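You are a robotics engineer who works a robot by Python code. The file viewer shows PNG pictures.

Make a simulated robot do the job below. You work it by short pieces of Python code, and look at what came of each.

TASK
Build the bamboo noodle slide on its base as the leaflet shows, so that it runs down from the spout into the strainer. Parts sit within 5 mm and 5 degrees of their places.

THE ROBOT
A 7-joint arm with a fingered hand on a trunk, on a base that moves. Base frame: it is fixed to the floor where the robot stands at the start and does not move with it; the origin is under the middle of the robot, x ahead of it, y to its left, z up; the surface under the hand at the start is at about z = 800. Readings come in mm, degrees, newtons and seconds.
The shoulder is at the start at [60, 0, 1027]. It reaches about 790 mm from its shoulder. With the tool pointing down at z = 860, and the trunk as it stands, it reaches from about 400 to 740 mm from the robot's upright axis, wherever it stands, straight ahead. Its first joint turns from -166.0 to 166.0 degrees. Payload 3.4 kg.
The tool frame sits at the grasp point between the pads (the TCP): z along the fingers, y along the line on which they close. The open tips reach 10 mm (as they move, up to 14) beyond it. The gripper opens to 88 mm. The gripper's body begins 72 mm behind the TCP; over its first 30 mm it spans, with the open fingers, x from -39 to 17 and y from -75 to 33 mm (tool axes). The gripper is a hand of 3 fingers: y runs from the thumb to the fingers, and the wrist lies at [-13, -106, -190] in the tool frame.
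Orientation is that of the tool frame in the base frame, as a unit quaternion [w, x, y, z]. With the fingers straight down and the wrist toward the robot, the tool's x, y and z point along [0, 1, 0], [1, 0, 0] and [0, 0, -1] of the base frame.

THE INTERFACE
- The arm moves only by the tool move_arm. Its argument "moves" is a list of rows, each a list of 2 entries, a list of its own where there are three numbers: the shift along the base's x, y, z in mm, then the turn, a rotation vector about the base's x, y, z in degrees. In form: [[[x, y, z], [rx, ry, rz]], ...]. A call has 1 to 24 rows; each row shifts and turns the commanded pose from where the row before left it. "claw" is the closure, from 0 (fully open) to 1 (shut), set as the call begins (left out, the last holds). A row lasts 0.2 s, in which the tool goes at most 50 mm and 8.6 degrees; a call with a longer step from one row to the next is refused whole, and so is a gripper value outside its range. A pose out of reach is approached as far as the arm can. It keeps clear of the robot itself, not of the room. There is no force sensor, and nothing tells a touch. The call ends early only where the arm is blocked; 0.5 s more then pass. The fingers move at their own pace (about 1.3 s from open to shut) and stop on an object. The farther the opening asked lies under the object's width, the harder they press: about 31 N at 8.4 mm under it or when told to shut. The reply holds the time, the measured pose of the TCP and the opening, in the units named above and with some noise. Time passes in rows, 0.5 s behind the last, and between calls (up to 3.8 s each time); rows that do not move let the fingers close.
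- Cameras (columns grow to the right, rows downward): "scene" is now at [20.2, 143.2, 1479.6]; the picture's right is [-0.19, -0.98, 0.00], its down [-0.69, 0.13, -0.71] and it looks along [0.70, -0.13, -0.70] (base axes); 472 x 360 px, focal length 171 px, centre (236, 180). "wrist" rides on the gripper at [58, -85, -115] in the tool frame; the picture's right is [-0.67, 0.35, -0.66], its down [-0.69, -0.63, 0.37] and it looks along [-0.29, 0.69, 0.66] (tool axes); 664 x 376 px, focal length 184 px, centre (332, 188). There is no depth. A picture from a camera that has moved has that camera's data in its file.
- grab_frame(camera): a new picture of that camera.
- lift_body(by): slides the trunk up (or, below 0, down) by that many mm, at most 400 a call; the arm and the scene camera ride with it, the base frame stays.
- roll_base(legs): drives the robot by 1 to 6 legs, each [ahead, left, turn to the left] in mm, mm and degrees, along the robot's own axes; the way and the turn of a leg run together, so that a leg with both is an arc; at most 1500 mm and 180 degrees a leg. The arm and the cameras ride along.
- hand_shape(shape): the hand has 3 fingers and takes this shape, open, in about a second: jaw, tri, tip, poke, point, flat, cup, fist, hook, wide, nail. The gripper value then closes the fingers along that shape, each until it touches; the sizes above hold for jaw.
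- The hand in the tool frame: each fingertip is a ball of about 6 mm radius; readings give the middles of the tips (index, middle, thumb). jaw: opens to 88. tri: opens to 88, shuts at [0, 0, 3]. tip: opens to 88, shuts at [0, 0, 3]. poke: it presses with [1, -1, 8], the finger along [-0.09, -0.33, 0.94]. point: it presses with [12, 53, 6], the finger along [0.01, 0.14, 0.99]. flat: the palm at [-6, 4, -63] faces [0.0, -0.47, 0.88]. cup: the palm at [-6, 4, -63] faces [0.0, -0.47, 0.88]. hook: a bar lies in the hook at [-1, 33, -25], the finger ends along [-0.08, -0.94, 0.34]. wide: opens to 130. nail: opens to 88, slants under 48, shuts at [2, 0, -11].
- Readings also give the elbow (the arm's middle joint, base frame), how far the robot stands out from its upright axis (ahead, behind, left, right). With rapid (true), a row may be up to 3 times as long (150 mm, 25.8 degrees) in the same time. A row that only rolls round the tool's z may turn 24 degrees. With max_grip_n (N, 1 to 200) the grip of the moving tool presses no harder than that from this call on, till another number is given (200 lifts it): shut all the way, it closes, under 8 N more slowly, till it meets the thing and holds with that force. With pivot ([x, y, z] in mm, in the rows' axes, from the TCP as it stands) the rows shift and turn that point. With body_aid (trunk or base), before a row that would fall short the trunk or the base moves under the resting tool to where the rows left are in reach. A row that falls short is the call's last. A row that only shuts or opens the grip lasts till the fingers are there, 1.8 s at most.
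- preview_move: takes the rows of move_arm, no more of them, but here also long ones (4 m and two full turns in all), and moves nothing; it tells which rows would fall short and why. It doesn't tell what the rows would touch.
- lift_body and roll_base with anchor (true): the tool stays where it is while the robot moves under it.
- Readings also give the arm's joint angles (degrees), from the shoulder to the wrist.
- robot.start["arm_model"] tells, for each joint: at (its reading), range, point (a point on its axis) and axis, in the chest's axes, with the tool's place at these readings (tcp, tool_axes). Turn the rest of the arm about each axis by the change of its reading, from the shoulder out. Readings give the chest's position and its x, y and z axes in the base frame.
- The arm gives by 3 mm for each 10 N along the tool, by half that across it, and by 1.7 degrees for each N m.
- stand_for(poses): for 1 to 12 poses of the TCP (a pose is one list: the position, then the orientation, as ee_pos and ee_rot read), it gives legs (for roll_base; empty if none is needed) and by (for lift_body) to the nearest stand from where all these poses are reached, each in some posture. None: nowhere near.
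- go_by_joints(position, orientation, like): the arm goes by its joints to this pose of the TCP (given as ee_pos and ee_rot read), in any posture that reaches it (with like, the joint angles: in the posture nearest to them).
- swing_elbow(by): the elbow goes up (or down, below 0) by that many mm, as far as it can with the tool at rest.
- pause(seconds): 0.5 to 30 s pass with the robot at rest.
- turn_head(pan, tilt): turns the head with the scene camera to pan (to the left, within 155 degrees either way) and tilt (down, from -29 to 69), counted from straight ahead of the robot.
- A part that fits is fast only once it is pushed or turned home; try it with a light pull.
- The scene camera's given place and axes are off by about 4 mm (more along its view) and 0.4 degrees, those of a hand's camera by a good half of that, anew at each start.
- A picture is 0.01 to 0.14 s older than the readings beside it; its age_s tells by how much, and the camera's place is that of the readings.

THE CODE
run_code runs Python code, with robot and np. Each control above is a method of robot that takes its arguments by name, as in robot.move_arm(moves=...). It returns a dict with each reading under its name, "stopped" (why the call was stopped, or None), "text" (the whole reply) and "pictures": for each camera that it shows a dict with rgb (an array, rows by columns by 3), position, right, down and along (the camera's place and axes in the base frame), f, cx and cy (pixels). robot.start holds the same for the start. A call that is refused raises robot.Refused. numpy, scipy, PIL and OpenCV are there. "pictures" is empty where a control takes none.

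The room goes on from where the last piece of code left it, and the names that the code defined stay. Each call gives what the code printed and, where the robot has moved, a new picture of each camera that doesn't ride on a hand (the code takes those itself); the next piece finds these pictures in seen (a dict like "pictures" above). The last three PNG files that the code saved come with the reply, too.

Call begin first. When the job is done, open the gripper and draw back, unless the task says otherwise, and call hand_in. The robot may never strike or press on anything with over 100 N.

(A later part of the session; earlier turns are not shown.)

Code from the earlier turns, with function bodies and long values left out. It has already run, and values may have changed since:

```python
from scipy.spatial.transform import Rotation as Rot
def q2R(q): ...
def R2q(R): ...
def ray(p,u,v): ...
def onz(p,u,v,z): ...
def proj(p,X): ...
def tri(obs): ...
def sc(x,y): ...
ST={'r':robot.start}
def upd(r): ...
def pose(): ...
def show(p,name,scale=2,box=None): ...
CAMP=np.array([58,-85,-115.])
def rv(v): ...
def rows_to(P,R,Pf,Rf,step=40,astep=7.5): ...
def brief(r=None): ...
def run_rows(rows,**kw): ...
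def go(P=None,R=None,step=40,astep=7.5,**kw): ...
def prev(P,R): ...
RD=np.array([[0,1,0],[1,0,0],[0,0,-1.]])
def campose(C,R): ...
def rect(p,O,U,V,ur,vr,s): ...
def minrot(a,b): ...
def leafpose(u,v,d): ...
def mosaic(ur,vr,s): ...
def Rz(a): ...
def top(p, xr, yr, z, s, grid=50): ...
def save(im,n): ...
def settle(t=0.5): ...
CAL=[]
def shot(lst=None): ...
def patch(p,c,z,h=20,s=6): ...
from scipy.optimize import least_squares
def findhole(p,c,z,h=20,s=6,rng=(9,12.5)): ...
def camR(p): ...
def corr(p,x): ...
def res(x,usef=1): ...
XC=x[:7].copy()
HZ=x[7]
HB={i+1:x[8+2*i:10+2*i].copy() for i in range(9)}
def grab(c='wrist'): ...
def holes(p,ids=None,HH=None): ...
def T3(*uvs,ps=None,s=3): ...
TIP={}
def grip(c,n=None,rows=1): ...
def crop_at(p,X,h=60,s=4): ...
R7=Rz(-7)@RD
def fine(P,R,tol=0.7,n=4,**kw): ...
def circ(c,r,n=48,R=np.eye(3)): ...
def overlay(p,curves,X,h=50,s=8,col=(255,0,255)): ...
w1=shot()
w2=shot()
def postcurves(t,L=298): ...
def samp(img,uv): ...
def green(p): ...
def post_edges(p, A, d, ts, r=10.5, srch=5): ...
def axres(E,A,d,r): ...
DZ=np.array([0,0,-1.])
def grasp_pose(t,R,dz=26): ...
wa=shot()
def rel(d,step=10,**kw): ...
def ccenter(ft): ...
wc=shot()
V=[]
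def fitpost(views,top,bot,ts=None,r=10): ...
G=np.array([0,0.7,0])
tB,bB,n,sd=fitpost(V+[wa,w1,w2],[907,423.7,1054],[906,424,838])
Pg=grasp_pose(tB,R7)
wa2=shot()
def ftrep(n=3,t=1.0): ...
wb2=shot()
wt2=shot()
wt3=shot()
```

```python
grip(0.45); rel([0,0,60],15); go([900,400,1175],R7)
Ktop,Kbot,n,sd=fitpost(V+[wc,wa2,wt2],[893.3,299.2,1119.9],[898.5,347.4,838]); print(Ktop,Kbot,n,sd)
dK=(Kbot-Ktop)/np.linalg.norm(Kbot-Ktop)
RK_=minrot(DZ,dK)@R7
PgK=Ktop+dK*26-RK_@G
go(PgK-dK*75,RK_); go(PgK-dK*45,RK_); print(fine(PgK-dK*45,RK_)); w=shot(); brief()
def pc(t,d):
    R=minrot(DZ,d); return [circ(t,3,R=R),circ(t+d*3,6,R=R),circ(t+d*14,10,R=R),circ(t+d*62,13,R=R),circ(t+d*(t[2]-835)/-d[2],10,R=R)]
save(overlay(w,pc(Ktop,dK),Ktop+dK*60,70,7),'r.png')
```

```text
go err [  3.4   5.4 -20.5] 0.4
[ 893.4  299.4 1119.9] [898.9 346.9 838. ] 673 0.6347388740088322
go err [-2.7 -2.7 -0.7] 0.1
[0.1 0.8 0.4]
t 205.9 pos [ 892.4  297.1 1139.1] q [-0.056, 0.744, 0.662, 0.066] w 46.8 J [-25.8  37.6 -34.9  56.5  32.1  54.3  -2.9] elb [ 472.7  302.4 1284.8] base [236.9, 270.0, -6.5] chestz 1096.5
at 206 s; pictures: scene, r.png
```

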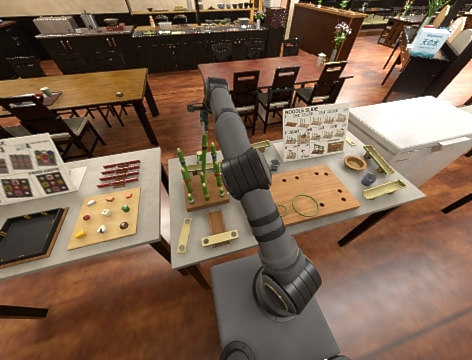

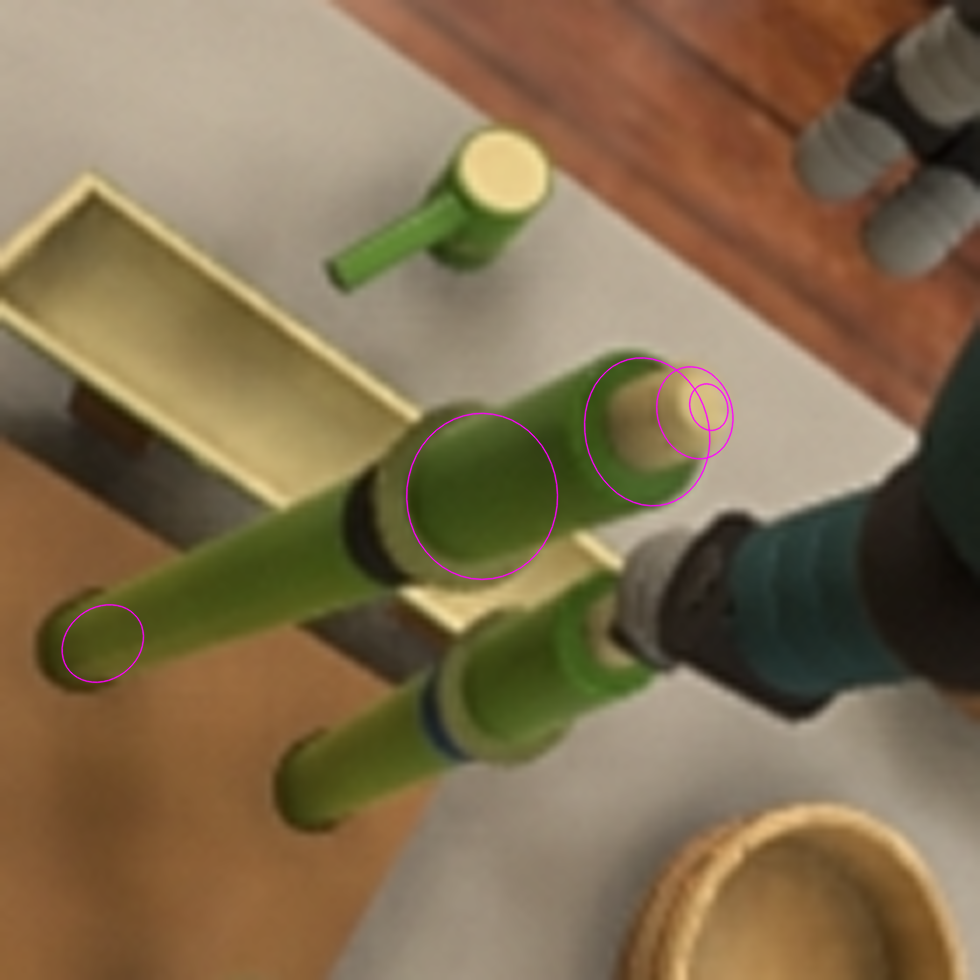

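```python
PgK2=PgK+[-0.7,0.7,0]
go(PgK2,RK_,step=10); print(fine(PgK2,RK_,tol=0.9))
grip(0.70); grip(0.835,rows=2); ftrep(1); wk1=shot()
P,R=pose(); foot=np.array([897.3,350,829.])
Lk=np.linalg.norm(P-foot)
rows=[];Pp,Rp=P,R
dv=Rot.from_matrix(R7@R.T).as_rotvec()
for f in np.linspace(0,1,9)[1:]:
    Q=Rot.from_rotvec(dv*f).as_matrix(); Pn=foot+Q@(P-foot); Rn=Q@R
    rows+=rows_to(Pn,Rn,Pp,Rp); Pp,Rp=Pn,Rn
print(Pp)
run_rows(rows); ftrep(1); wk2=shot()
save(np.hstack([crop_at(w,w['P']+w['R'][:,2]*30,90,4) for w in(wk1,wk2)]),'r.png')
```

```text
[-0.3  0.5 -0.6]
212.0 16.5 [[6.8, 12.4, 4.2], [-7.6, 12.5, 2.9], [0.4, -15.1, 2.1]] [-0.5 -0.4] 14.728541693419547 [ 892.   305.  1093.7]
[ 897.4  349.  1097.5]
215.8 16.2 [[7.1, 12.7, 3.2], [-8.3, 12.4, 3.2], [0.4, -15.1, 2.1]] [-0.4 -0.2] 14.907415520505383 [ 899.8  346.6 1097.1]
at 216 s; pictures: scene, r.png
```

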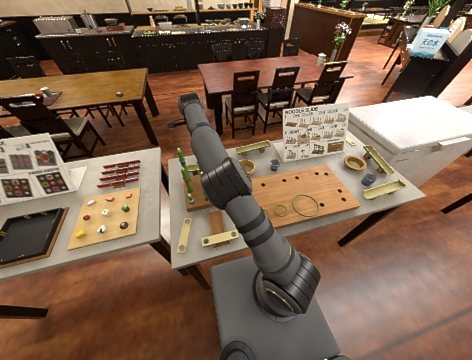

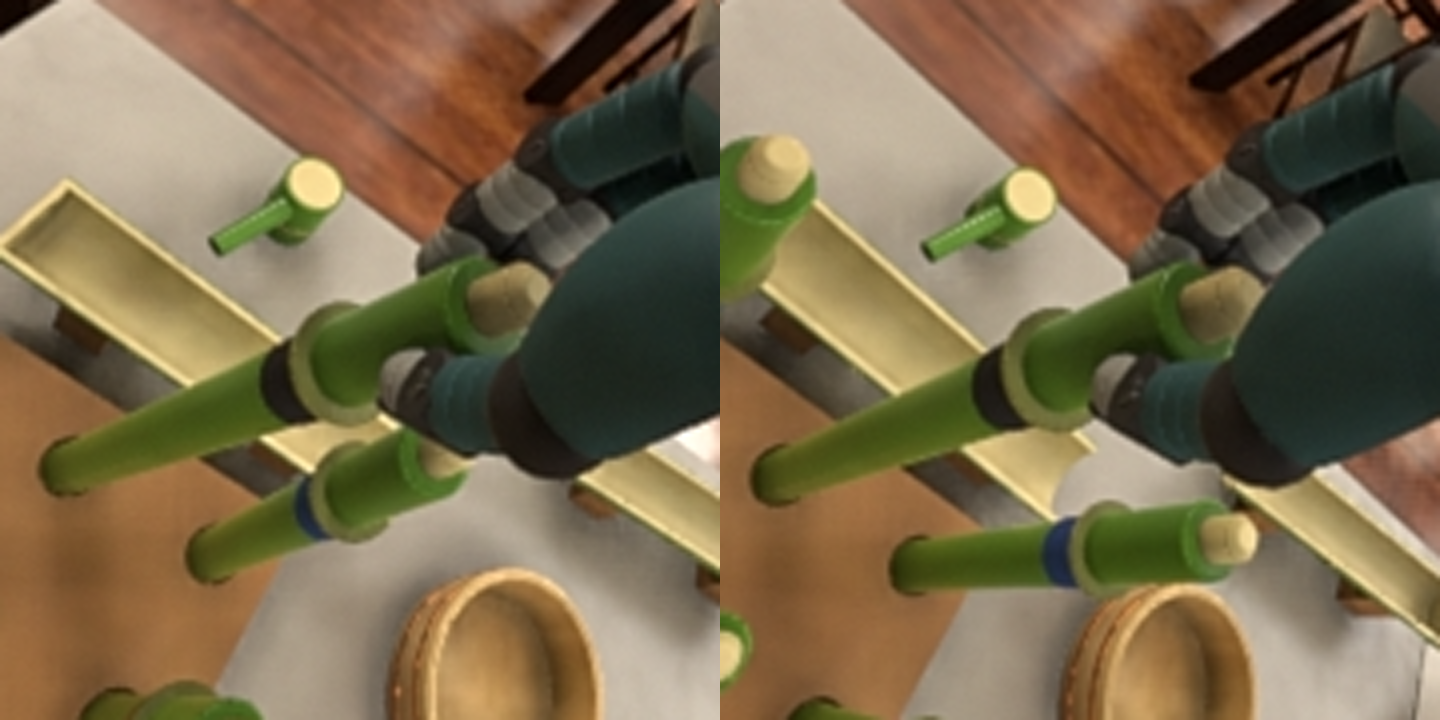

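```python
print(fine(np.array([897.2,349.5,1097.3]),R7,tol=1))
L=[]
for dz in (8,8,8,16):
    rel([0,0,dz],4); shot(L); brief()
save(np.hstack([crop_at(w,[897,350,838],25,8) for w in L]),'r.png')
```

```text
[ 0.3 -0.7  0.4]
t 220.6 pos [ 896.6  350.1 1105.9] q [0.001, 0.75, 0.661, 0.001] w 17.2 J [-36.6  43.6 -39.7  54.2  21.6  52.7   7.6] elb [ 476.6  340.4 1266.5] base [236.9, 270.0, -6.5] chestz 1096.5
t 222.2 pos [ 896.1  349.6 1113.2] q [0.001, 0.75, 0.661, 0.001] w 15.8 J [-36.3  43.5 -39.7  53.   21.4  54.    7.7] elb [ 479.4  339.3 1268.2] base [236.9, 270.0, -6.5] chestz 1096.5
t 223.8 pos [ 896.6  349.6 1120.9] q [0.001, 0.75, 0.661, 0.001] w 17.2 J [-35.6  43.6 -39.6  51.   21.4  55.7   7.9] elb [ 479.3  336.6 1267.3] base [236.9, 270.0, -6.5] chestz 1096.5
t 225.6 pos [ 897.   349.  1136.3] q [0.001, 0.75, 0.661, 0.001] w 17.0 J [-34.2  44.2 -39.5  46.5  21.4  59.1   8.3] elb [ 484.4  335.4 1265.1] base [236.9, 270.0, -6.5] chestz 1096.5
at 226 s; pictures: scene, r.png
```

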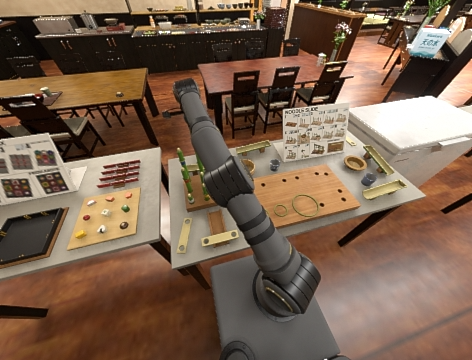

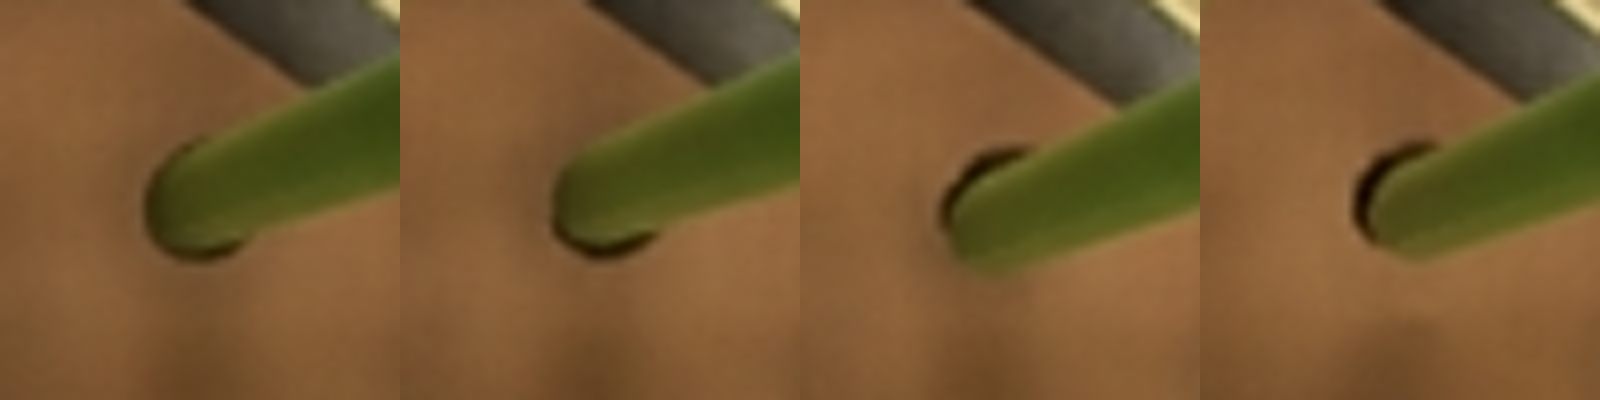

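```python
def upd(r):
    if 'ee_pos' in r: ST['r']=r
    if r.get('stopped'): print('STOPPED:',r['stopped'])
    t=r.get('text','')
    for l in t.split('\n'):
        if 'short' in l or 'block' in l or 'bump' in l: print('!!',l[:300])
    return r
go([863,352,1147],R7,step=15); brief()
go([848,220,1147],R7,step=15); brief()
go([746+10,152+30,1135],R7,step=20); brief()
w=shot(); print({i:v-HB[i] for i,v in holes(w).items()})
save(crop_at(w,[750,160,838],45,10),'r.png'); show(w,'w.png',2)
```

```text
t 226.8 pos [ 863.   353.1 1149. ] q [-0.001, 0.75, 0.662, -0.005] w 17.0 J [-41.8  35.1 -41.8  59.9  17.2  56.    8.6] elb [ 449.8  341.  1292.8] base [236.9, 270.0, -6.5] chestz 1096.5
t 229.0 pos [ 846.1  219.9 1148.1] q [0.001, 0.748, 0.663, 0.0] w 17.0 J [-28.7  27.7 -40.8  70.5  24.7  51.4 -11.6] elb [ 437.3  295.5 1317.1] base [236.9, 270.0, -6.5] chestz 1097.8
go err [ 2.3  0.  -3.7] 0.2
t 230.7 pos [ 758.3  182.  1131.3] q [0.001, 0.748, 0.663, 0.0] w 17.1 J [-35.7   5.9 -44.5  98.   12.5  41.5 -13.7] elb [ 352.7  267.4 1356.1] base [236.9, 270.0, -6.5] chestz 1097.8
{1: array([-1.7,  3.5]), 2: array([-1.8,  3.3]), 3: array([-1.9,  3. ]), 4: array([-1.2,  3.1]), 5: array([-1.3,  2.7])}
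at 231 s; pictures: scene, r.png, w.png
```

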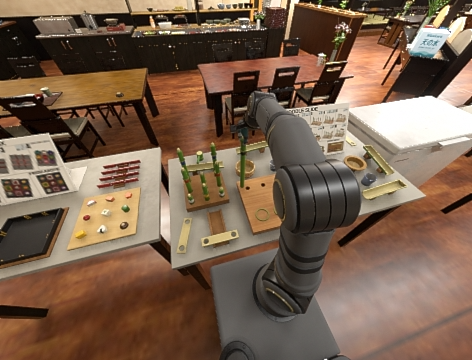

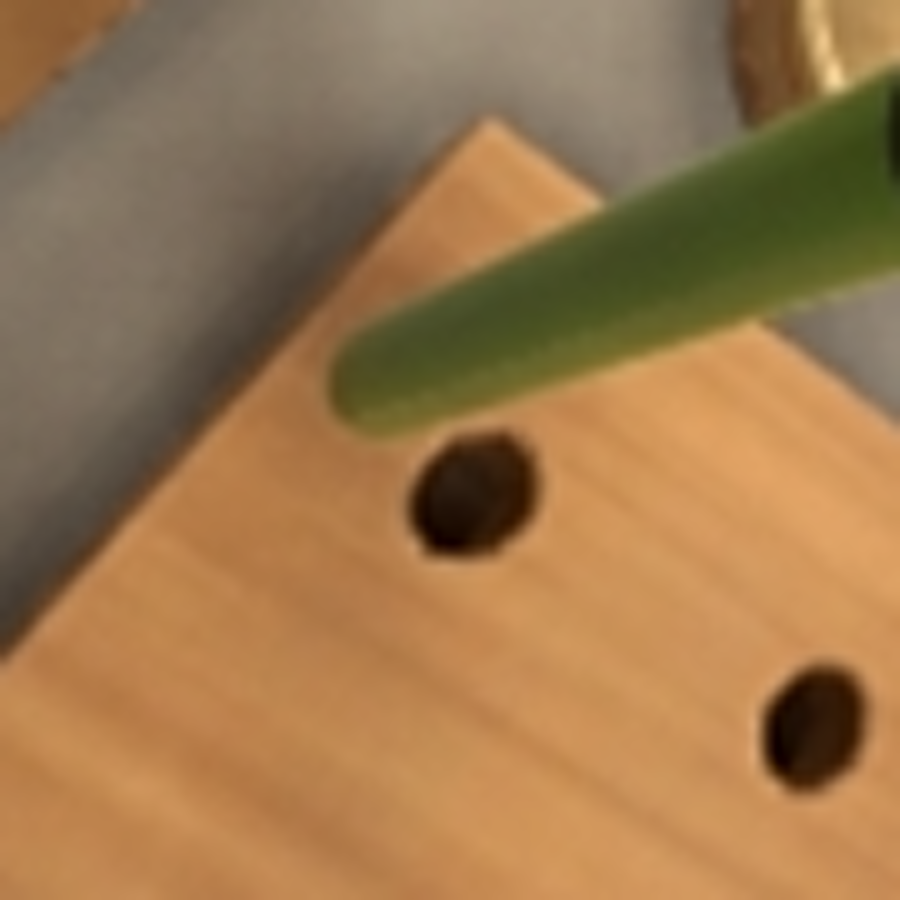

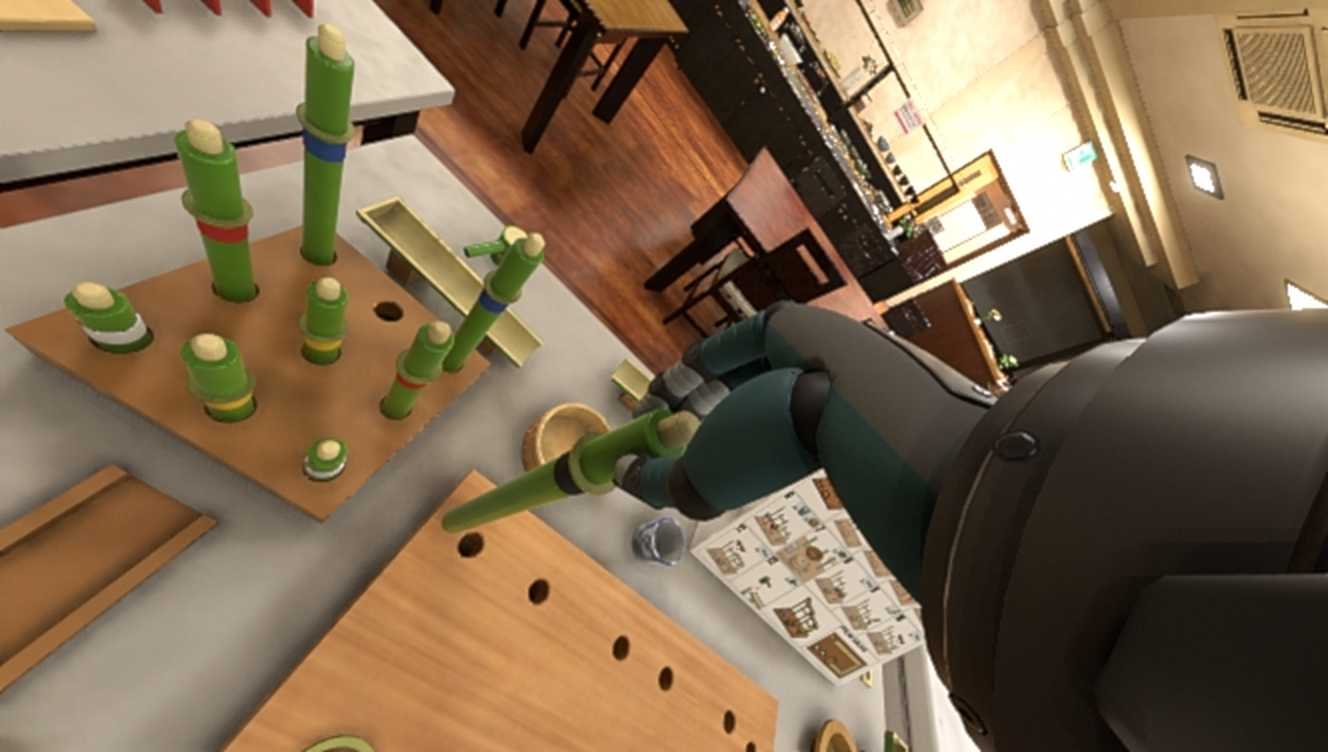

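```python
def edge_on(p,Xs,k=6,minc=20):
    uv=proj(p,Xs); H,W=p['rgb'].shape[:2]
    if uv.min()<1 or uv[:,0].max()>W-1 or uv[:,1].max()>H-1: return None
    col=np.stack([samp(p['rgb'][...,c].astype(float),uv) for c in range(3)],1)
    a,b=col[:k].mean(0),col[-k:].mean(0); d=b-a
    if np.linalg.norm(d)<minc: return None
    t=(col-a)@d/(d@d); j=np.where((t[:-1]<0.5)&(t[1:]>=0.5))[0]
    if len(j)!=1: return None
    j=j[0]; f=(0.5-t[j])/(t[j+1]-t[j]); return Xs[j]*(1-f)+Xs[j+1]*f
def fitcircle(p,c,z,r,angs,srch=(5,3.5,3),freer=False,minc=20):
    c=np.array(c[:2],float)
    for sr in srch:
        pts=[]
        for a in angs:
            u=np.array([np.cos(a),np.sin(a),0]); e=edge_on(p,np.r_[c,z]+np.arange(r-sr,r+sr,0.1)[:,None]*u,minc=minc)
            if e is not None: pts.append(e[:2])
        pts=np.array(pts)
        if len(pts)<6: return None
        so=least_squares(lambda x:np.linalg.norm(pts-x[:2],axis=1)-(x[2] if freer else r),np.r_[c,r] if freer else c,loss='soft_l1',f_scale=0.3); c=so.x[:2]
        if freer: r=so.x[2]
    return c,r,len(pts),np.std(so.fun)
def findfoot(p,zt,guess=(0,0),freer=False):
    X=p['P']+p['R']@np.array([guess[0],guess[1],zt]); v=p['position']-X; a0=np.arctan2(v[1],v[0])
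    f=fitcircle(p,X,X[2],10,a0+np.radians(np.arange(-92,93,6)),freer=freer)
    F=np.r_[f[0],X[2]]
    return F,p['R'].T@(F-p['P']),f[1:]
print(findfoot(w,277.5),findfoot(w,277.5,(-2,-3),True))
F,Ft,_=findfoot(w,277.5,(-2,-3))
save(overlay(w,[circ(F,10),circ(np.r_[holes(w)[1],HZ],11)],F,25,16),'r.png')
```

```text
(array([754.2, 181.7, 853.5]), array([ -0.5,  -4.3, 277.5]), (10, 31, np.float64(0.09928277819268298))) (array([754.2, 181.7, 853.5]), array([ -0.5,  -4.3, 277.5]), (np.float64(9.998771966672681), 31, np.float64(0.10267223621781346)))
at 231 s; pictures: r.png
```

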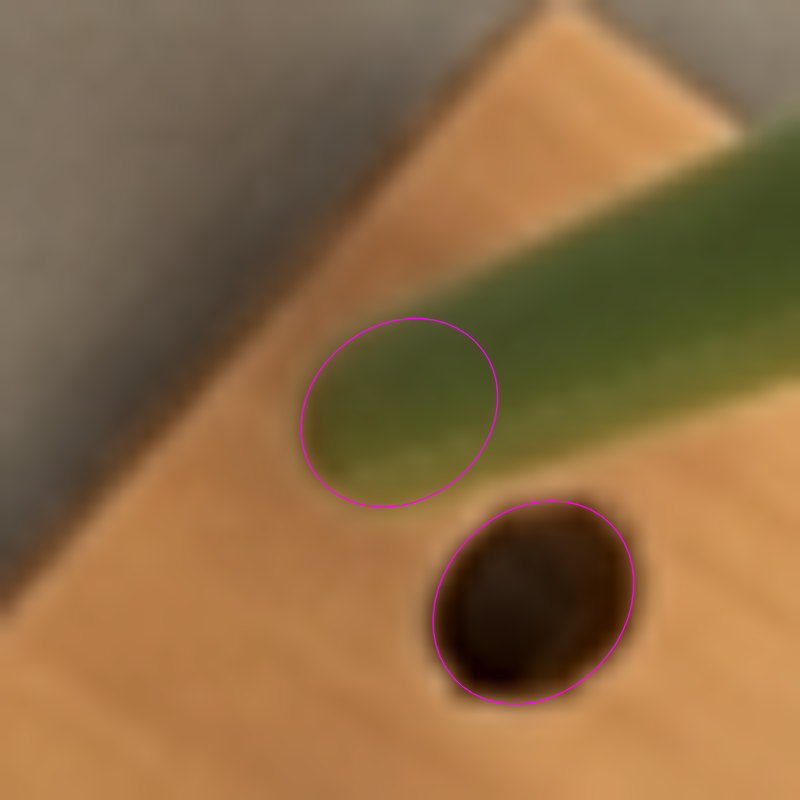

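```python
def hole_est(p,i,ref):
    # ref: hole positions measured in an earlier picture in which i was seen
    h=holes(p,[j for j in ref if j!=i],ref)
    if not h: return ref[i].copy(),0
    wts=np.array([1/np.linalg.norm(ref[j]-ref[i])**2 for j in h]); d=np.array([h[j]-ref[j] for j in h])
    return ref[i]+(wts[:,None]*d).sum(0)/wts.sum(),len(h)
ref=holes(w)
Rp=minrot(R7@Ft,DZ)@R7
def aim(i,ref,Ft,Rp,zf,tol=0.5,n=6):
    tgt=ref[i]
    go(np.r_[tgt,zf]-Rp@Ft,Rp,step=10)
    for it in range(n):
        p=shot(); h,k=hole_est(p,i,ref); F=p['P']+p['R']@Ft; e=np.r_[h,zf]-F
        print('aim err',e,k,'tilt',np.round(np.degrees(Rot.from_matrix(Rp@p['R'].T).magnitude()),2))
        if np.linalg.norm(e[:2])<tol and abs(e[2])<1.5: break
        if it<n-1: upd(robot.move_arm(moves=[[(e*0.9).tolist(),[0,0,0]]]))
    return p,h,F
p,h,F=aim(1,ref,Ft,Rp,843)
save(overlay(p,[circ(F,10),circ(np.r_[h,HZ],11)],F,25,16),'r.png'); save(crop_at(p,F,25,16),'r2.png')
```

```text
go err [ 0.2 -1.4  3.2] 0.3
aim err [ 0.8 -1.4 -3.2] 4 tilt 0.28
aim err [ 0.7 -1.2  0.3] 4 tilt 0.27
aim err [-1.   0.5  1.4] 4 tilt 0.33
aim err [ 2.   0.3 -2.3] 4 tilt 0.38
aim err [ 0.3 -0.4  0.9] 4 tilt 0.37
aim err [-0.3  0.2 -0.5] 4 tilt 0.37
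at 240 s; pictures: scene, r.png, r2.png
```

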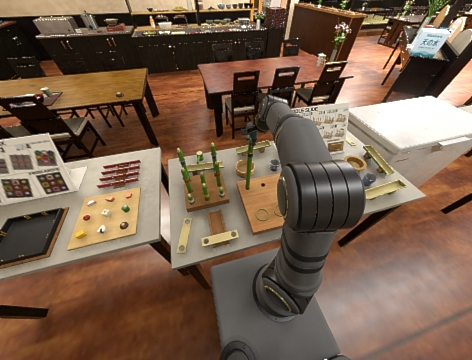

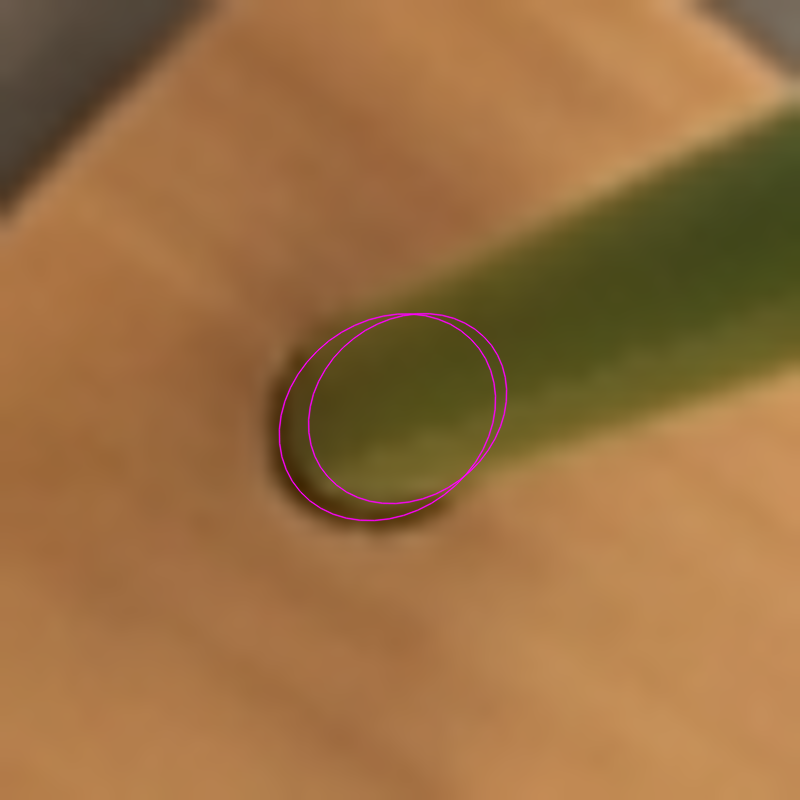

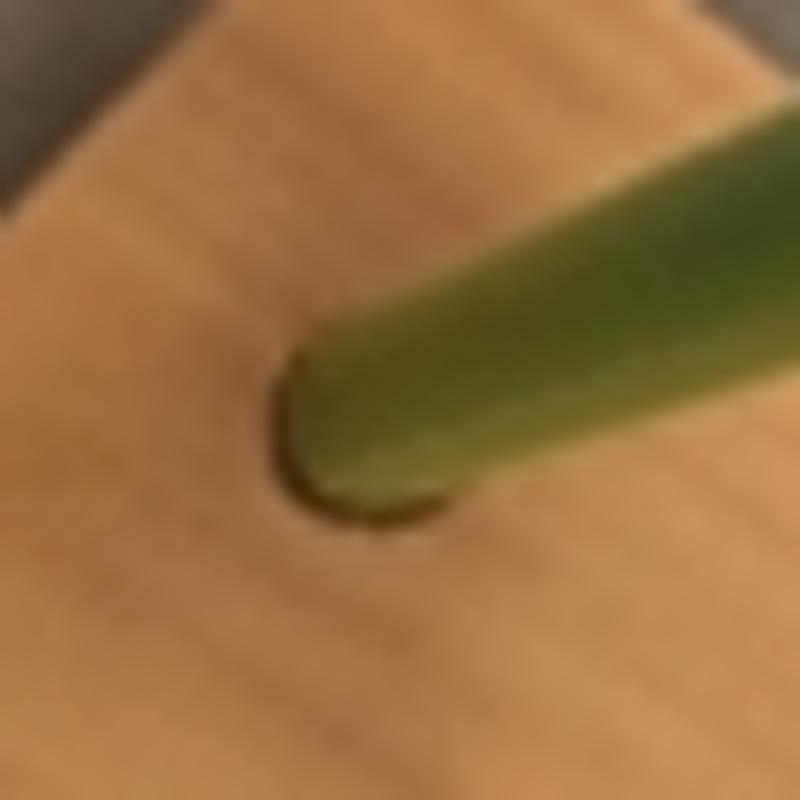

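```python
def prof(p,Ft):
    zs=np.arange(25,75,0.2); u=CAMP[:2]/np.linalg.norm(CAMP[:2]); out=[]
    for a in(-20,0,20):
        uu=rv([0,0,a])[:2,:2]@u
        X=np.stack([Ft[0]*zs/Ft[2]+10*uu[0],Ft[1]*zs/Ft[2]+10*uu[1],zs],1)
        uv=proj(p,p['P']+X@p['R'].T); out.append(np.stack([samp(p['rgb'][...,c].astype(float),uv) for c in range(3)],1))
    o=np.mean(out,0); return o/o.mean()
def slip(p,p0,Ft):
    a,b=prof(p0,Ft),prof(p,Ft); best=[]
    for k in range(-20,90):
        aa=a[max(k,0):len(a)+min(k,0)]; bb=b[max(-k,0):len(b)-max(k,0)]
        best.append(np.mean((aa/aa.mean()-bb/bb.mean())**2))
    return (np.argmin(best)-20)*0.2
def descend(total,step,p0,Ft,lim=2.5,blk=3.5):
    z0=pose()[0][2]; cmd=0
    while cmd<total-1e-6:
        upd(robot.move_arm(moves=[[[0,0,-step/2],[0,0,0]]]*2)); cmd+=step
        p=grab(); p['P'],p['R']=pose(); s=slip(p,p0,Ft); lag=cmd-(z0-p['P'][2])
        print('cmd',cmd,'P',p['P'],'footz %.1f'%(p['P']+p['R']@Ft)[2],'lag %.1f slip %.1f'%(lag,s),'w',ST['r']['grip_width'])
        if s>lim or lag>blk: break
    return p
p0=p
p=descend(20,4,p0,Ft)
save(crop_at(p,p['P']+[0,0,-60],100,4),'r.png')
```

```text
cmd 4 P [ 748.   150.8 1116.2] footz 838.7 lag -0.8 slip 1.6 w 17.6
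cmd 8 P [ 747.5  150.9 1112.4] footz 834.9 lag -0.6 slip -2.6 w 15.3
cmd 12 P [ 748.5  151.4 1109.4] footz 831.9 lag 0.4 slip -1.6 w 16.5
cmd 16 P [ 747.3  152.1 1105.5] footz 828.0 lag 0.5 slip 3.4 w 16.3
at 244 s; pictures: scene, r.png
```

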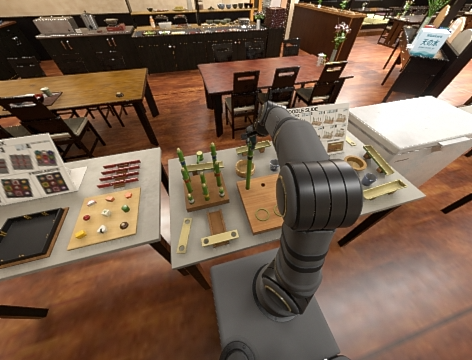

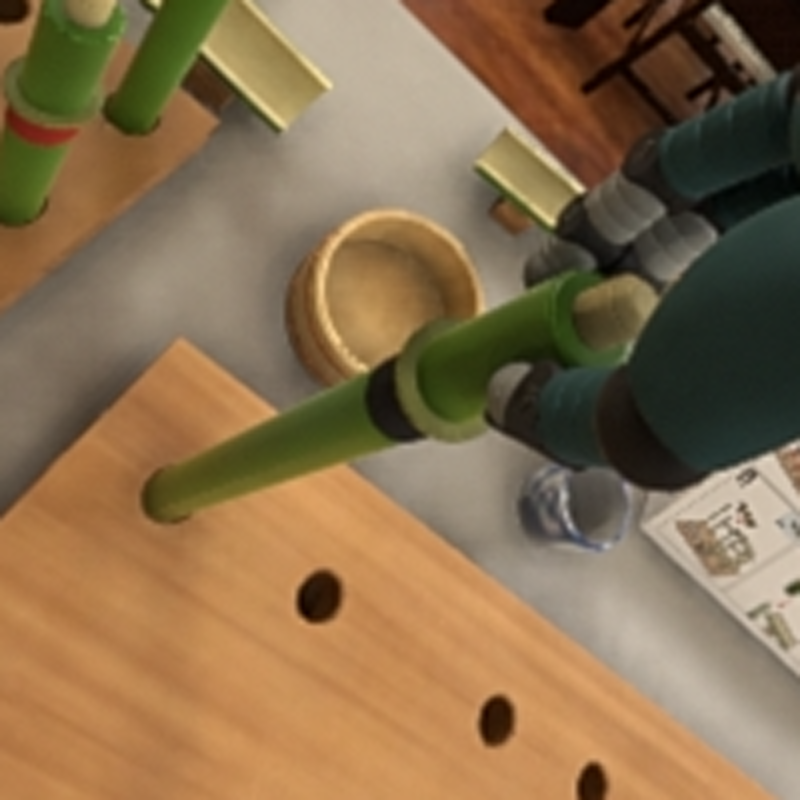

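```python
_Rs=[];_Ps=[]
for q in CAL:
    _Rs.append(q['R'].T@camR(q)); _Ps.append(q['R'].T@(q['position']-q['P']))
RCn=Rot.from_matrix(_Rs).mean().as_matrix(); CPn=np.mean(_Ps,0); print(CPn,np.std(_Ps,0))
def grab(c='wrist'):
    p=robot.grab_frame(camera=c)['pictures'][c]
    if c!='wrist': return p
    R=Rot.from_matrix(camR(p)@RCn.T).as_matrix(); q=corr(p,XC); q['R']=R; q['P']=p['position']-R@CPn
    return q
def shot(lst=None):
    r=settle(); w=grab(); w['J']=r['joint angles']
    if lst is not None: lst.append(w)
    return w
def descend(total,step,p0,Ft,lim=2.5,blk=3.5):
    z0=pose()[0][2]; cmd=0
    while cmd<total-1e-6:
        upd(robot.move_arm(moves=[[[0,0,-step/2],[0,0,0]]]*2)); cmd+=step
        p=grab(); s=slip(p,p0,Ft); lag=cmd-(z0-p['P'][2])
        print('cmd',cmd,'P',p['P'],'footz %.1f'%(p['P']+p['R']@Ft)[2],'lag %.1f slip %.1f'%(lag,s),'w',ST['r']['grip_width'])
        if s>lim or lag>blk: break
    return p
p=shot(); print(slip(p,p0,Ft),p['P'])
if slip(p,p0,Ft)<2: p=descend(24,3,p0,Ft)
save(np.hstack([crop_at(q,q['P']+[0,0,-60],90,4) for q in(p0,p)]),'r.png')
```

```text
[  57.9  -85.2 -116. ] [0.6 0.6 0.8]
1.2000000000000002 [ 748.7  151.9 1105.8]
cmd 3 P [ 749.3  151.6 1100.8] footz 823.2 lag -1.7 slip 1.0 w 16.3
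cmd 6 P [ 748.1  151.5 1097.7] footz 820.1 lag -1.8 slip 1.0 w 16.3
cmd 9 P [ 748.5  152.7 1096.8] footz 819.2 lag 0.3 slip 0.4 w 16.1
cmd 12 P [ 748.4  153.7 1091.8] footz 814.3 lag -1.7 slip 0.6 w 16.1
cmd 15 P [ 750.3  153.6 1090. ] footz 812.4 lag -0.5 slip 1.2 w 16.9
cmd 18 P [ 748.2  151.4 1086.4] footz 808.9 lag -1.1 slip 1.2 w 17.0
cmd 21 P [ 747.5  152.3 1084.7] footz 807.2 lag 0.2 slip 1.8 w 16.7
cmd 24 P [ 748.4  151.6 1085.7] footz 808.2 lag 4.2 slip 2.8 w 17.1
at 251 s; pictures: scene, r.png
```

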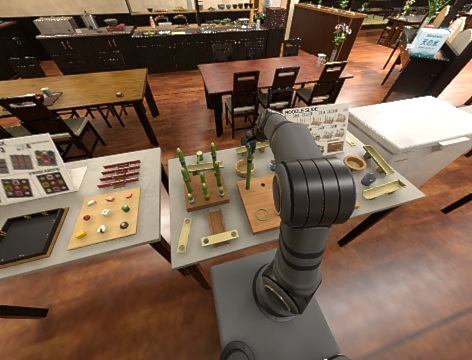

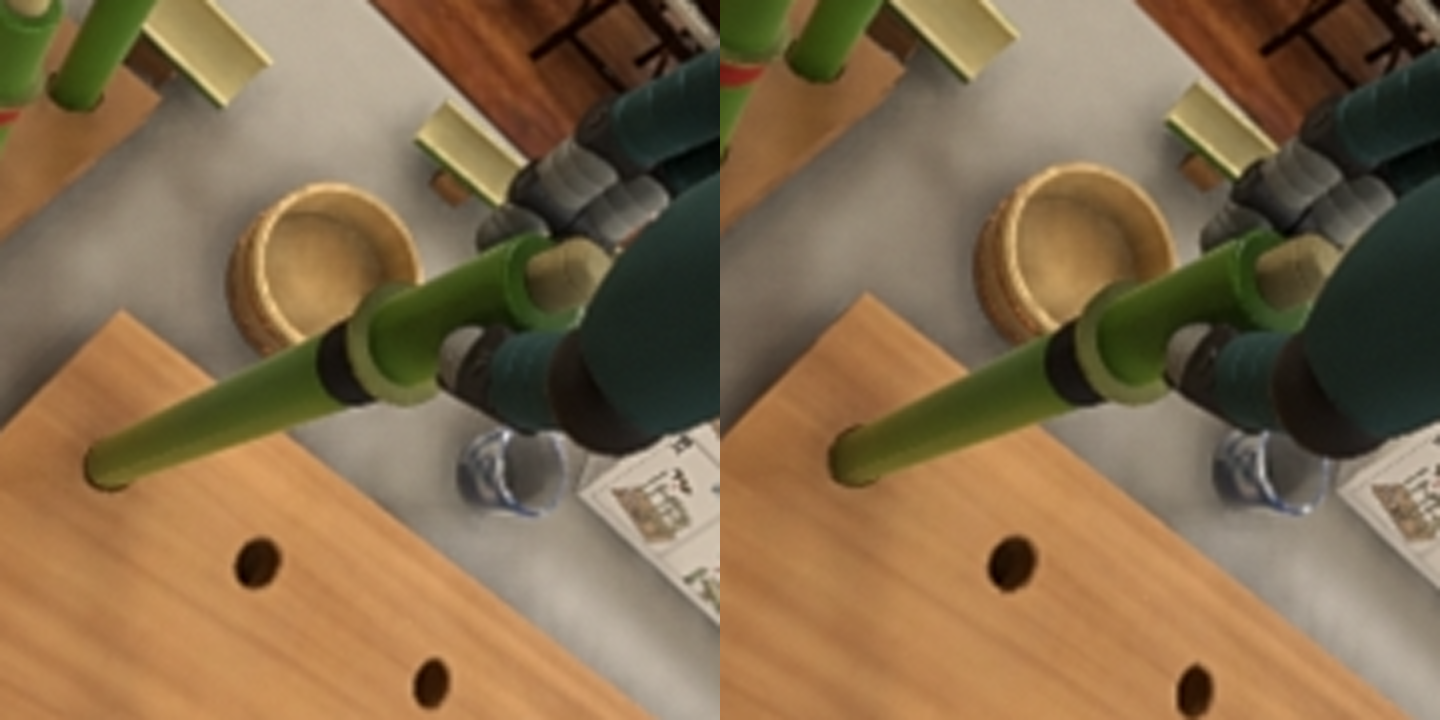

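```python
def rep(p0,Ft):
    p=grab(); s=slip(p,p0,Ft); print('P',p['P'],'slip %.1f'%s,'true foot z %.1f'%((p['P']+p['R']@Ft)[2]+s),'w',ST['r']['grip_width']); return p
rel([0,0,-2],1); rep(p0,Ft)
for i in range(5):
    rel([0,0,3],1.5); rep(p0,Ft)
```

```text
P [ 748.1  152.2 1082.9] slip 3.8 true foot z 809.1 w 17.0
P [ 747.4  151.7 1083.1] slip 3.6 true foot z 809.2 w 16.9
P [ 749.8  151.8 1083.3] slip 3.4 true foot z 809.2 w 16.9
P [ 748.1  151.8 1087.3] slip 3.2 true foot z 812.9 w 17.0
P [ 747.4  152.3 1091.1] slip 3.4 true foot z 817.0 w 17.4
P [ 747.8  152.3 1093.9] slip 3.8 true foot z 820.2 w 17.4
at 256 s; pictures: scene
```

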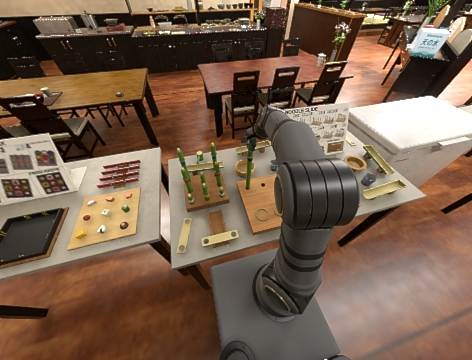

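```python
rel([0,0,-13],3); p=rep(p0,Ft)
grip(0.70); grip(0.45); V=[]; shot(V)
rel([0,0,60],15); shot(V)
go([800,200,1160],Rz(35)@RD); shot(V)
print([holes(v,[2,3]) for v in V],ref[1],ref[2],ref[3])
print(fitpost(V,[747,153,1113],[747,153,838]))
save(np.hstack([crop_at(v,[747,153,1000],110,2.5) for v in V]),'r.png')
```

```text
P [ 748.9  153.  1083.4] slip 4.8 true foot z 810.7 w 17.1
[{2: array([735.4,  66.9]), 3: array([719.8, -52.2])}, {2: array([734.7,  67. ]), 3: array([719.4, -51.4])}, {}] [745.9 153.5] [735.3  69.3] [719.9 -49.5]
(array([ 742.8,  154.6, 1113. ]), array([747.2, 151.6, 838. ]), 67, np.float64(0.7243064149181028))
at 264 s; pictures: scene, r.png
```

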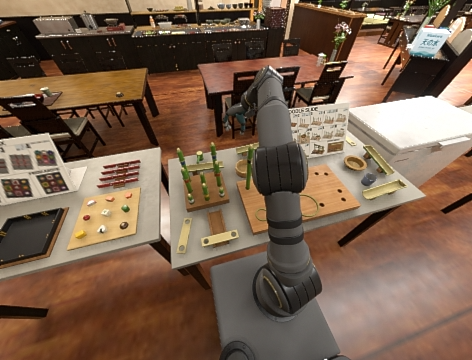

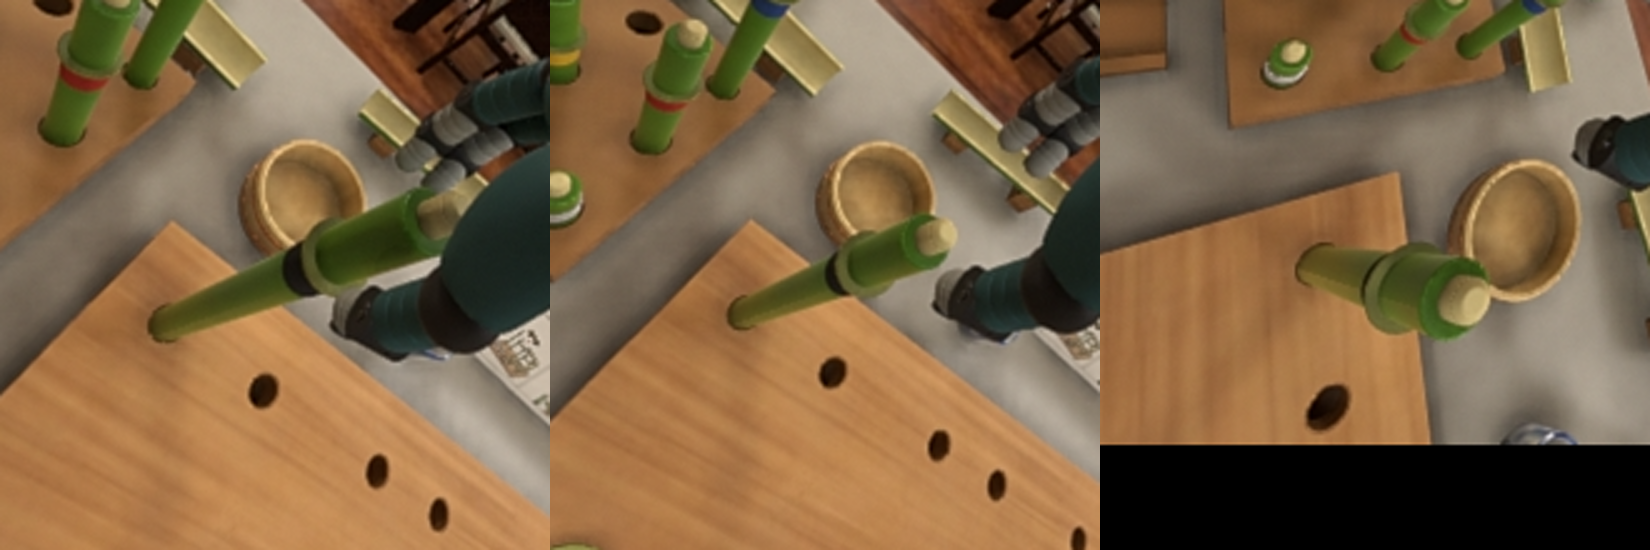

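```python
def post_edges(p,A,d,ts,r=10,srch=4):
    out=[]; a=p['rgb'].astype(float)
    for t in ts:
        C=A+d*t; v=C-p['position']; n=np.cross(d,v); n/=np.linalg.norm(n)
        uvc=proj(p,C+np.array([-5,5])[:,None]*n)
        if uvc.min()<1 or uvc[:,0].max()>660 or uvc[:,1].max()>374: continue
        cc=np.stack([samp(a[...,c],uvc) for c in range(3)],1)
        if not((cc[:,1]>0.9*cc[:,0]).all() and (cc[:,1]>1.6*cc[:,2]).all()): continue
        for sg in(-1,1):
            Xs=C+sg*np.arange(r-srch,r+srch,0.1)[:,None]*n
            e=edge_on(p,Xs,minc=35)
            if e is None: continue
            v=e-p['position']; out.append((p['position'],v/np.linalg.norm(v),sg,t,None))
    return out
print(fitpost(V,[747,153,1113],[747,153,838]))
t,b,_,_=fitpost(V,[745,153,1113],[747,153,838]); d=(b-t)/np.linalg.norm(b-t)
save(np.hstack([overlay(v,pc(t,d),[747,153,1020],110,2.5) for v in V]),'r.png')
```

```text
(array([ 743.6,  153.6, 1113. ]), array([746.2, 150.8, 838. ]), 286, np.float64(0.6898902172411914))
at 264 s; pictures: r.png
```

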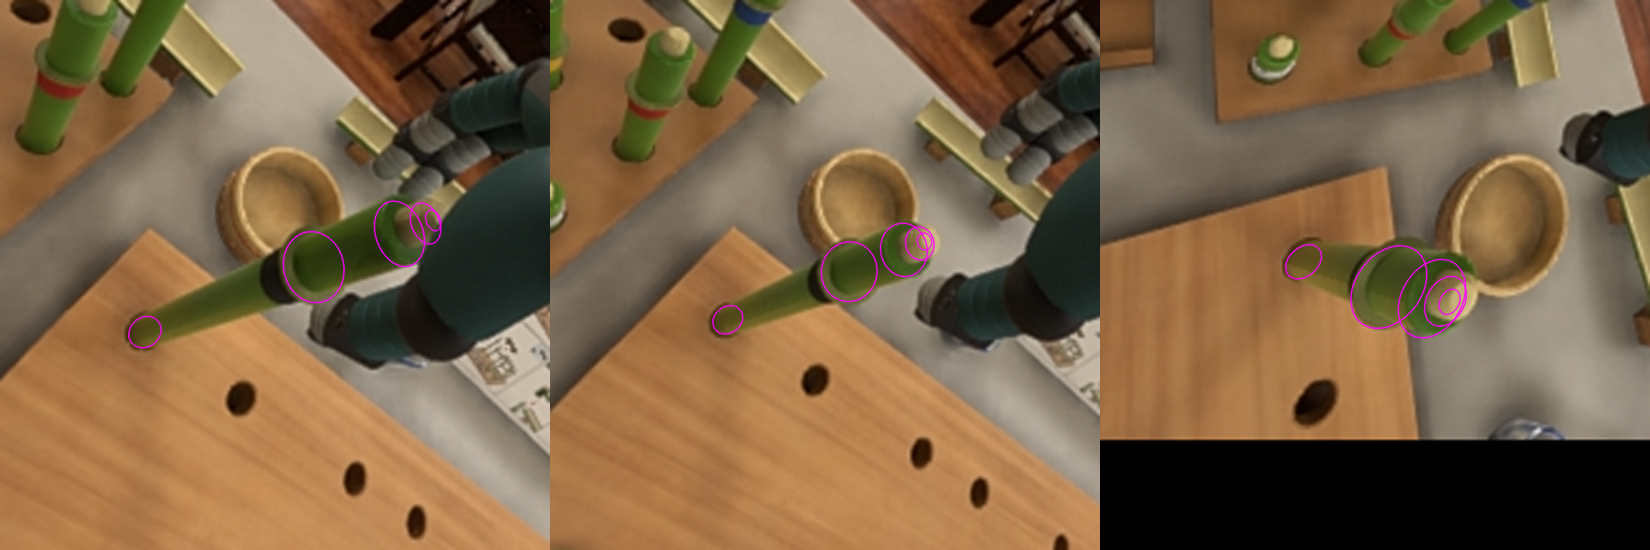

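```python
TZ=dict(K=1110.5,BL=1054,BR=1054,RL=1002,RR=1002,YB=950,YF=950,WL=897.5,WR=897.5)
def tipof(k): return np.array([TIP[k][0]+2.3,TIP[k][1]-1,TZ[k]])
def pick(k,R=R7,op=0.5,dz=26,lift=70):
    t=tipof(k); Pg=np.array([t[0],t[1],t[2]-dz])
    go(Pg+[0,0,dz+25],R,step=20); fine(Pg+[0,0,dz+25],R,tol=1.2,n=2,claw=op); wa=shot()
    go(Pg,R,step=12); print(fine(Pg,R,tol=1.0,n=3))
    grip(0.72); grip(0.835,rows=2); wb=shot(); r=ST['r']; print('grip',r['grip_width'],r['fingertips'])
    zt=wb['P'][2]-807
    if not 14.5<r['grip_width']<19: print('BAD GRIP'); return None,wa,wb
    rel([0,0,32],4); rel([0,0,lift-32],10); brief()
    return zt,wa,wb
go([880,270,1160],R7)
zt,wa,wb=pick('BR')
wc=shot()
save(np.hstack([overlay(wa,pc(tipof('BR'),DZ),tipof('BR')-[0,0,40],80,3),crop_at(wb,wb['P']-[0,0,40],80,3),crop_at(wc,wc['P']-[0,0,40],80,3)]),'r.png')
```

```text
[ 0.8 -0.5 -0.6]
grip 17.7 [[7.7, 14.9, 2.9], [-7.6, 13.8, 3.2], [-0.8, -14.1, 2.6]]
t 281.6 pos [ 891.8  276.6 1097.5] q [-0.003, 0.751, 0.66, -0.001] w 16.4 J [-33.7  42.4 -46.7  61.   33.5  50.8  -6.7] elb [ 480.1  327.5 1272.8] base [236.9, 270.0, -6.5] chestz 1095.9
at 282 s; pictures: scene, r.png
```

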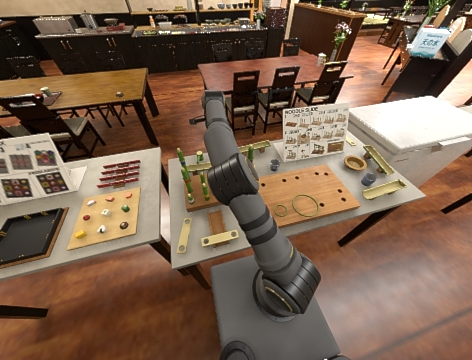

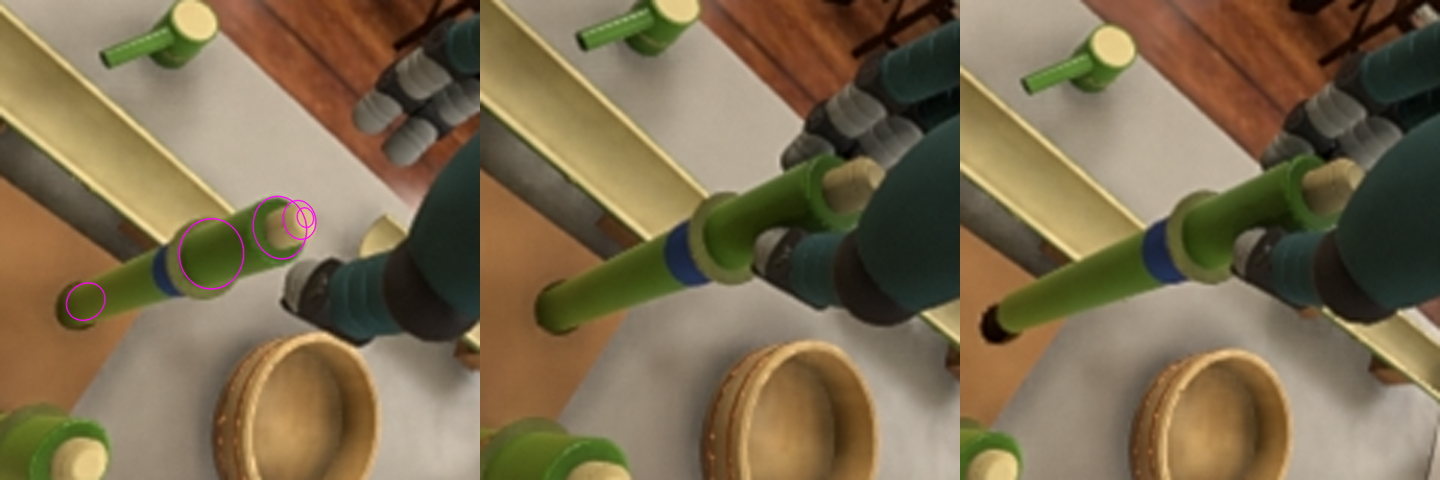

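```python
OFF=np.array([-1.8,1.5])
def measure(i,zt,R,side=(-19,-22)):
    c=HB[i]+OFF+side
    go([c[0],c[1],pose()[0][2]],R,step=25)
    go([c[0],c[1],850+zt],R,step=15); w=shot()
    ref=holes(w,None,{j:HB[j]+OFF for j in HB if j not in DONE})
    F,Ft,q=findfoot(w,zt); F,Ft,q=findfoot(w,zt,Ft[:2]); q2=findfoot(w,zt,Ft[:2],True)[2]
    print('Ft',Ft,q,'free r %.2f'%q2[0],{j:v-HB[j] for j,v in ref.items()})
    return w,ref,Ft
def insert(i,ref,Ft,R):
    Rp=minrot(R@Ft,DZ)@R
    p0,h,F=aim(i,ref,Ft,Rp,843,tol=0.7,n=7)
    p=descend(16,4,p0,Ft,lim=3,blk=4)
    s=slip(p,p0,Ft); fz=(p['P']+p['R']@Ft)[2]+s
    if fz>832: print('NOT IN'); return p0,p,False
    # upright over the hole, then down to the floor
    P,Rn=pose(); rel(np.r_[np.clip(h-P[:2],-2,2),-(fz-814)],3); p=rep(p0,Ft)
    p=descend(12,3,p0,Ft,lim=s+1.8,blk=3)
    s=slip(p,p0,Ft); fz=(p['P']+p['R']@Ft)[2]+s; print('final foot z %.1f'%fz)
    return p0,p,fz<812.5
def release(op=0.5,up=60):
    rel([0,0,1.5]); grip(0.72); grip(op); w=shot(); rel([0,0,up],15); return w
DONE={1}
go([850,200,1100],R7,step=25); go([820,60,1100],R7,step=25)
w,ref,Ft=measure(2,zt,R7)
p0,p,ok=insert(2,ref,Ft,R7)
save(np.hstack([crop_at(q,q['P']+[0,0,-90],80,3) for q in(w,p0,p)]),'r.png')
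```

```text
Ft [  1.2  -1.2 220.6] (10, 31, np.float64(0.11601747763800495)) free r 10.01 {2: array([-0.3,  2.5]), 3: array([-0.4,  2. ]), 4: array([0.1, 1.8]), 5: array([0.2, 1.2]), 6: array([0.1, 0.9])}
aim err [-2.7 -2.  -2. ] 4 tilt 0.26
aim err [-0.9  0.6  1. ] 4 tilt 0.37
aim err [-0.3  0.9  1.4] 4 tilt 0.2
aim err [-0.  -0.1 -0.1] 4 tilt 0.28
cmd 4 P [ 735.5   68.9 1061.8] footz 841.3 lag 0.6 slip 0.0 w 16.4
cmd 8 P [ 734.6   68.7 1056. ] footz 835.4 lag -1.2 slip 0.0 w 16.4
cmd 12 P [ 734.1   71.3 1052.1] footz 831.6 lag -1.1 slip 0.4 w 16.4
cmd 16 P [ 735.4   68.8 1049.7] footz 829.2 lag 0.5 slip 0.2 w 16.4
P [ 736.7   69.  1033.6] slip 0.0 true foot z 813.0 w 16.4
cmd 3 P [ 736.    71.  1029.5] footz 808.9 lag -0.2 slip 0.2 w 16.4
cmd 6 P [ 736.7   69.8 1027.4] footz 806.8 lag 0.7 slip 0.2 w 16.4
cmd 9 P [ 736.5   69.6 1026.1] footz 805.6 lag 2.4 slip 0.6 w 17.3
cmd 12 P [ 736.5   69.5 1025.2] footz 804.7 lag 4.5 slip 1.4 w 17.2
final foot z 806.1
at 302 s; pictures: scene, r.png
```

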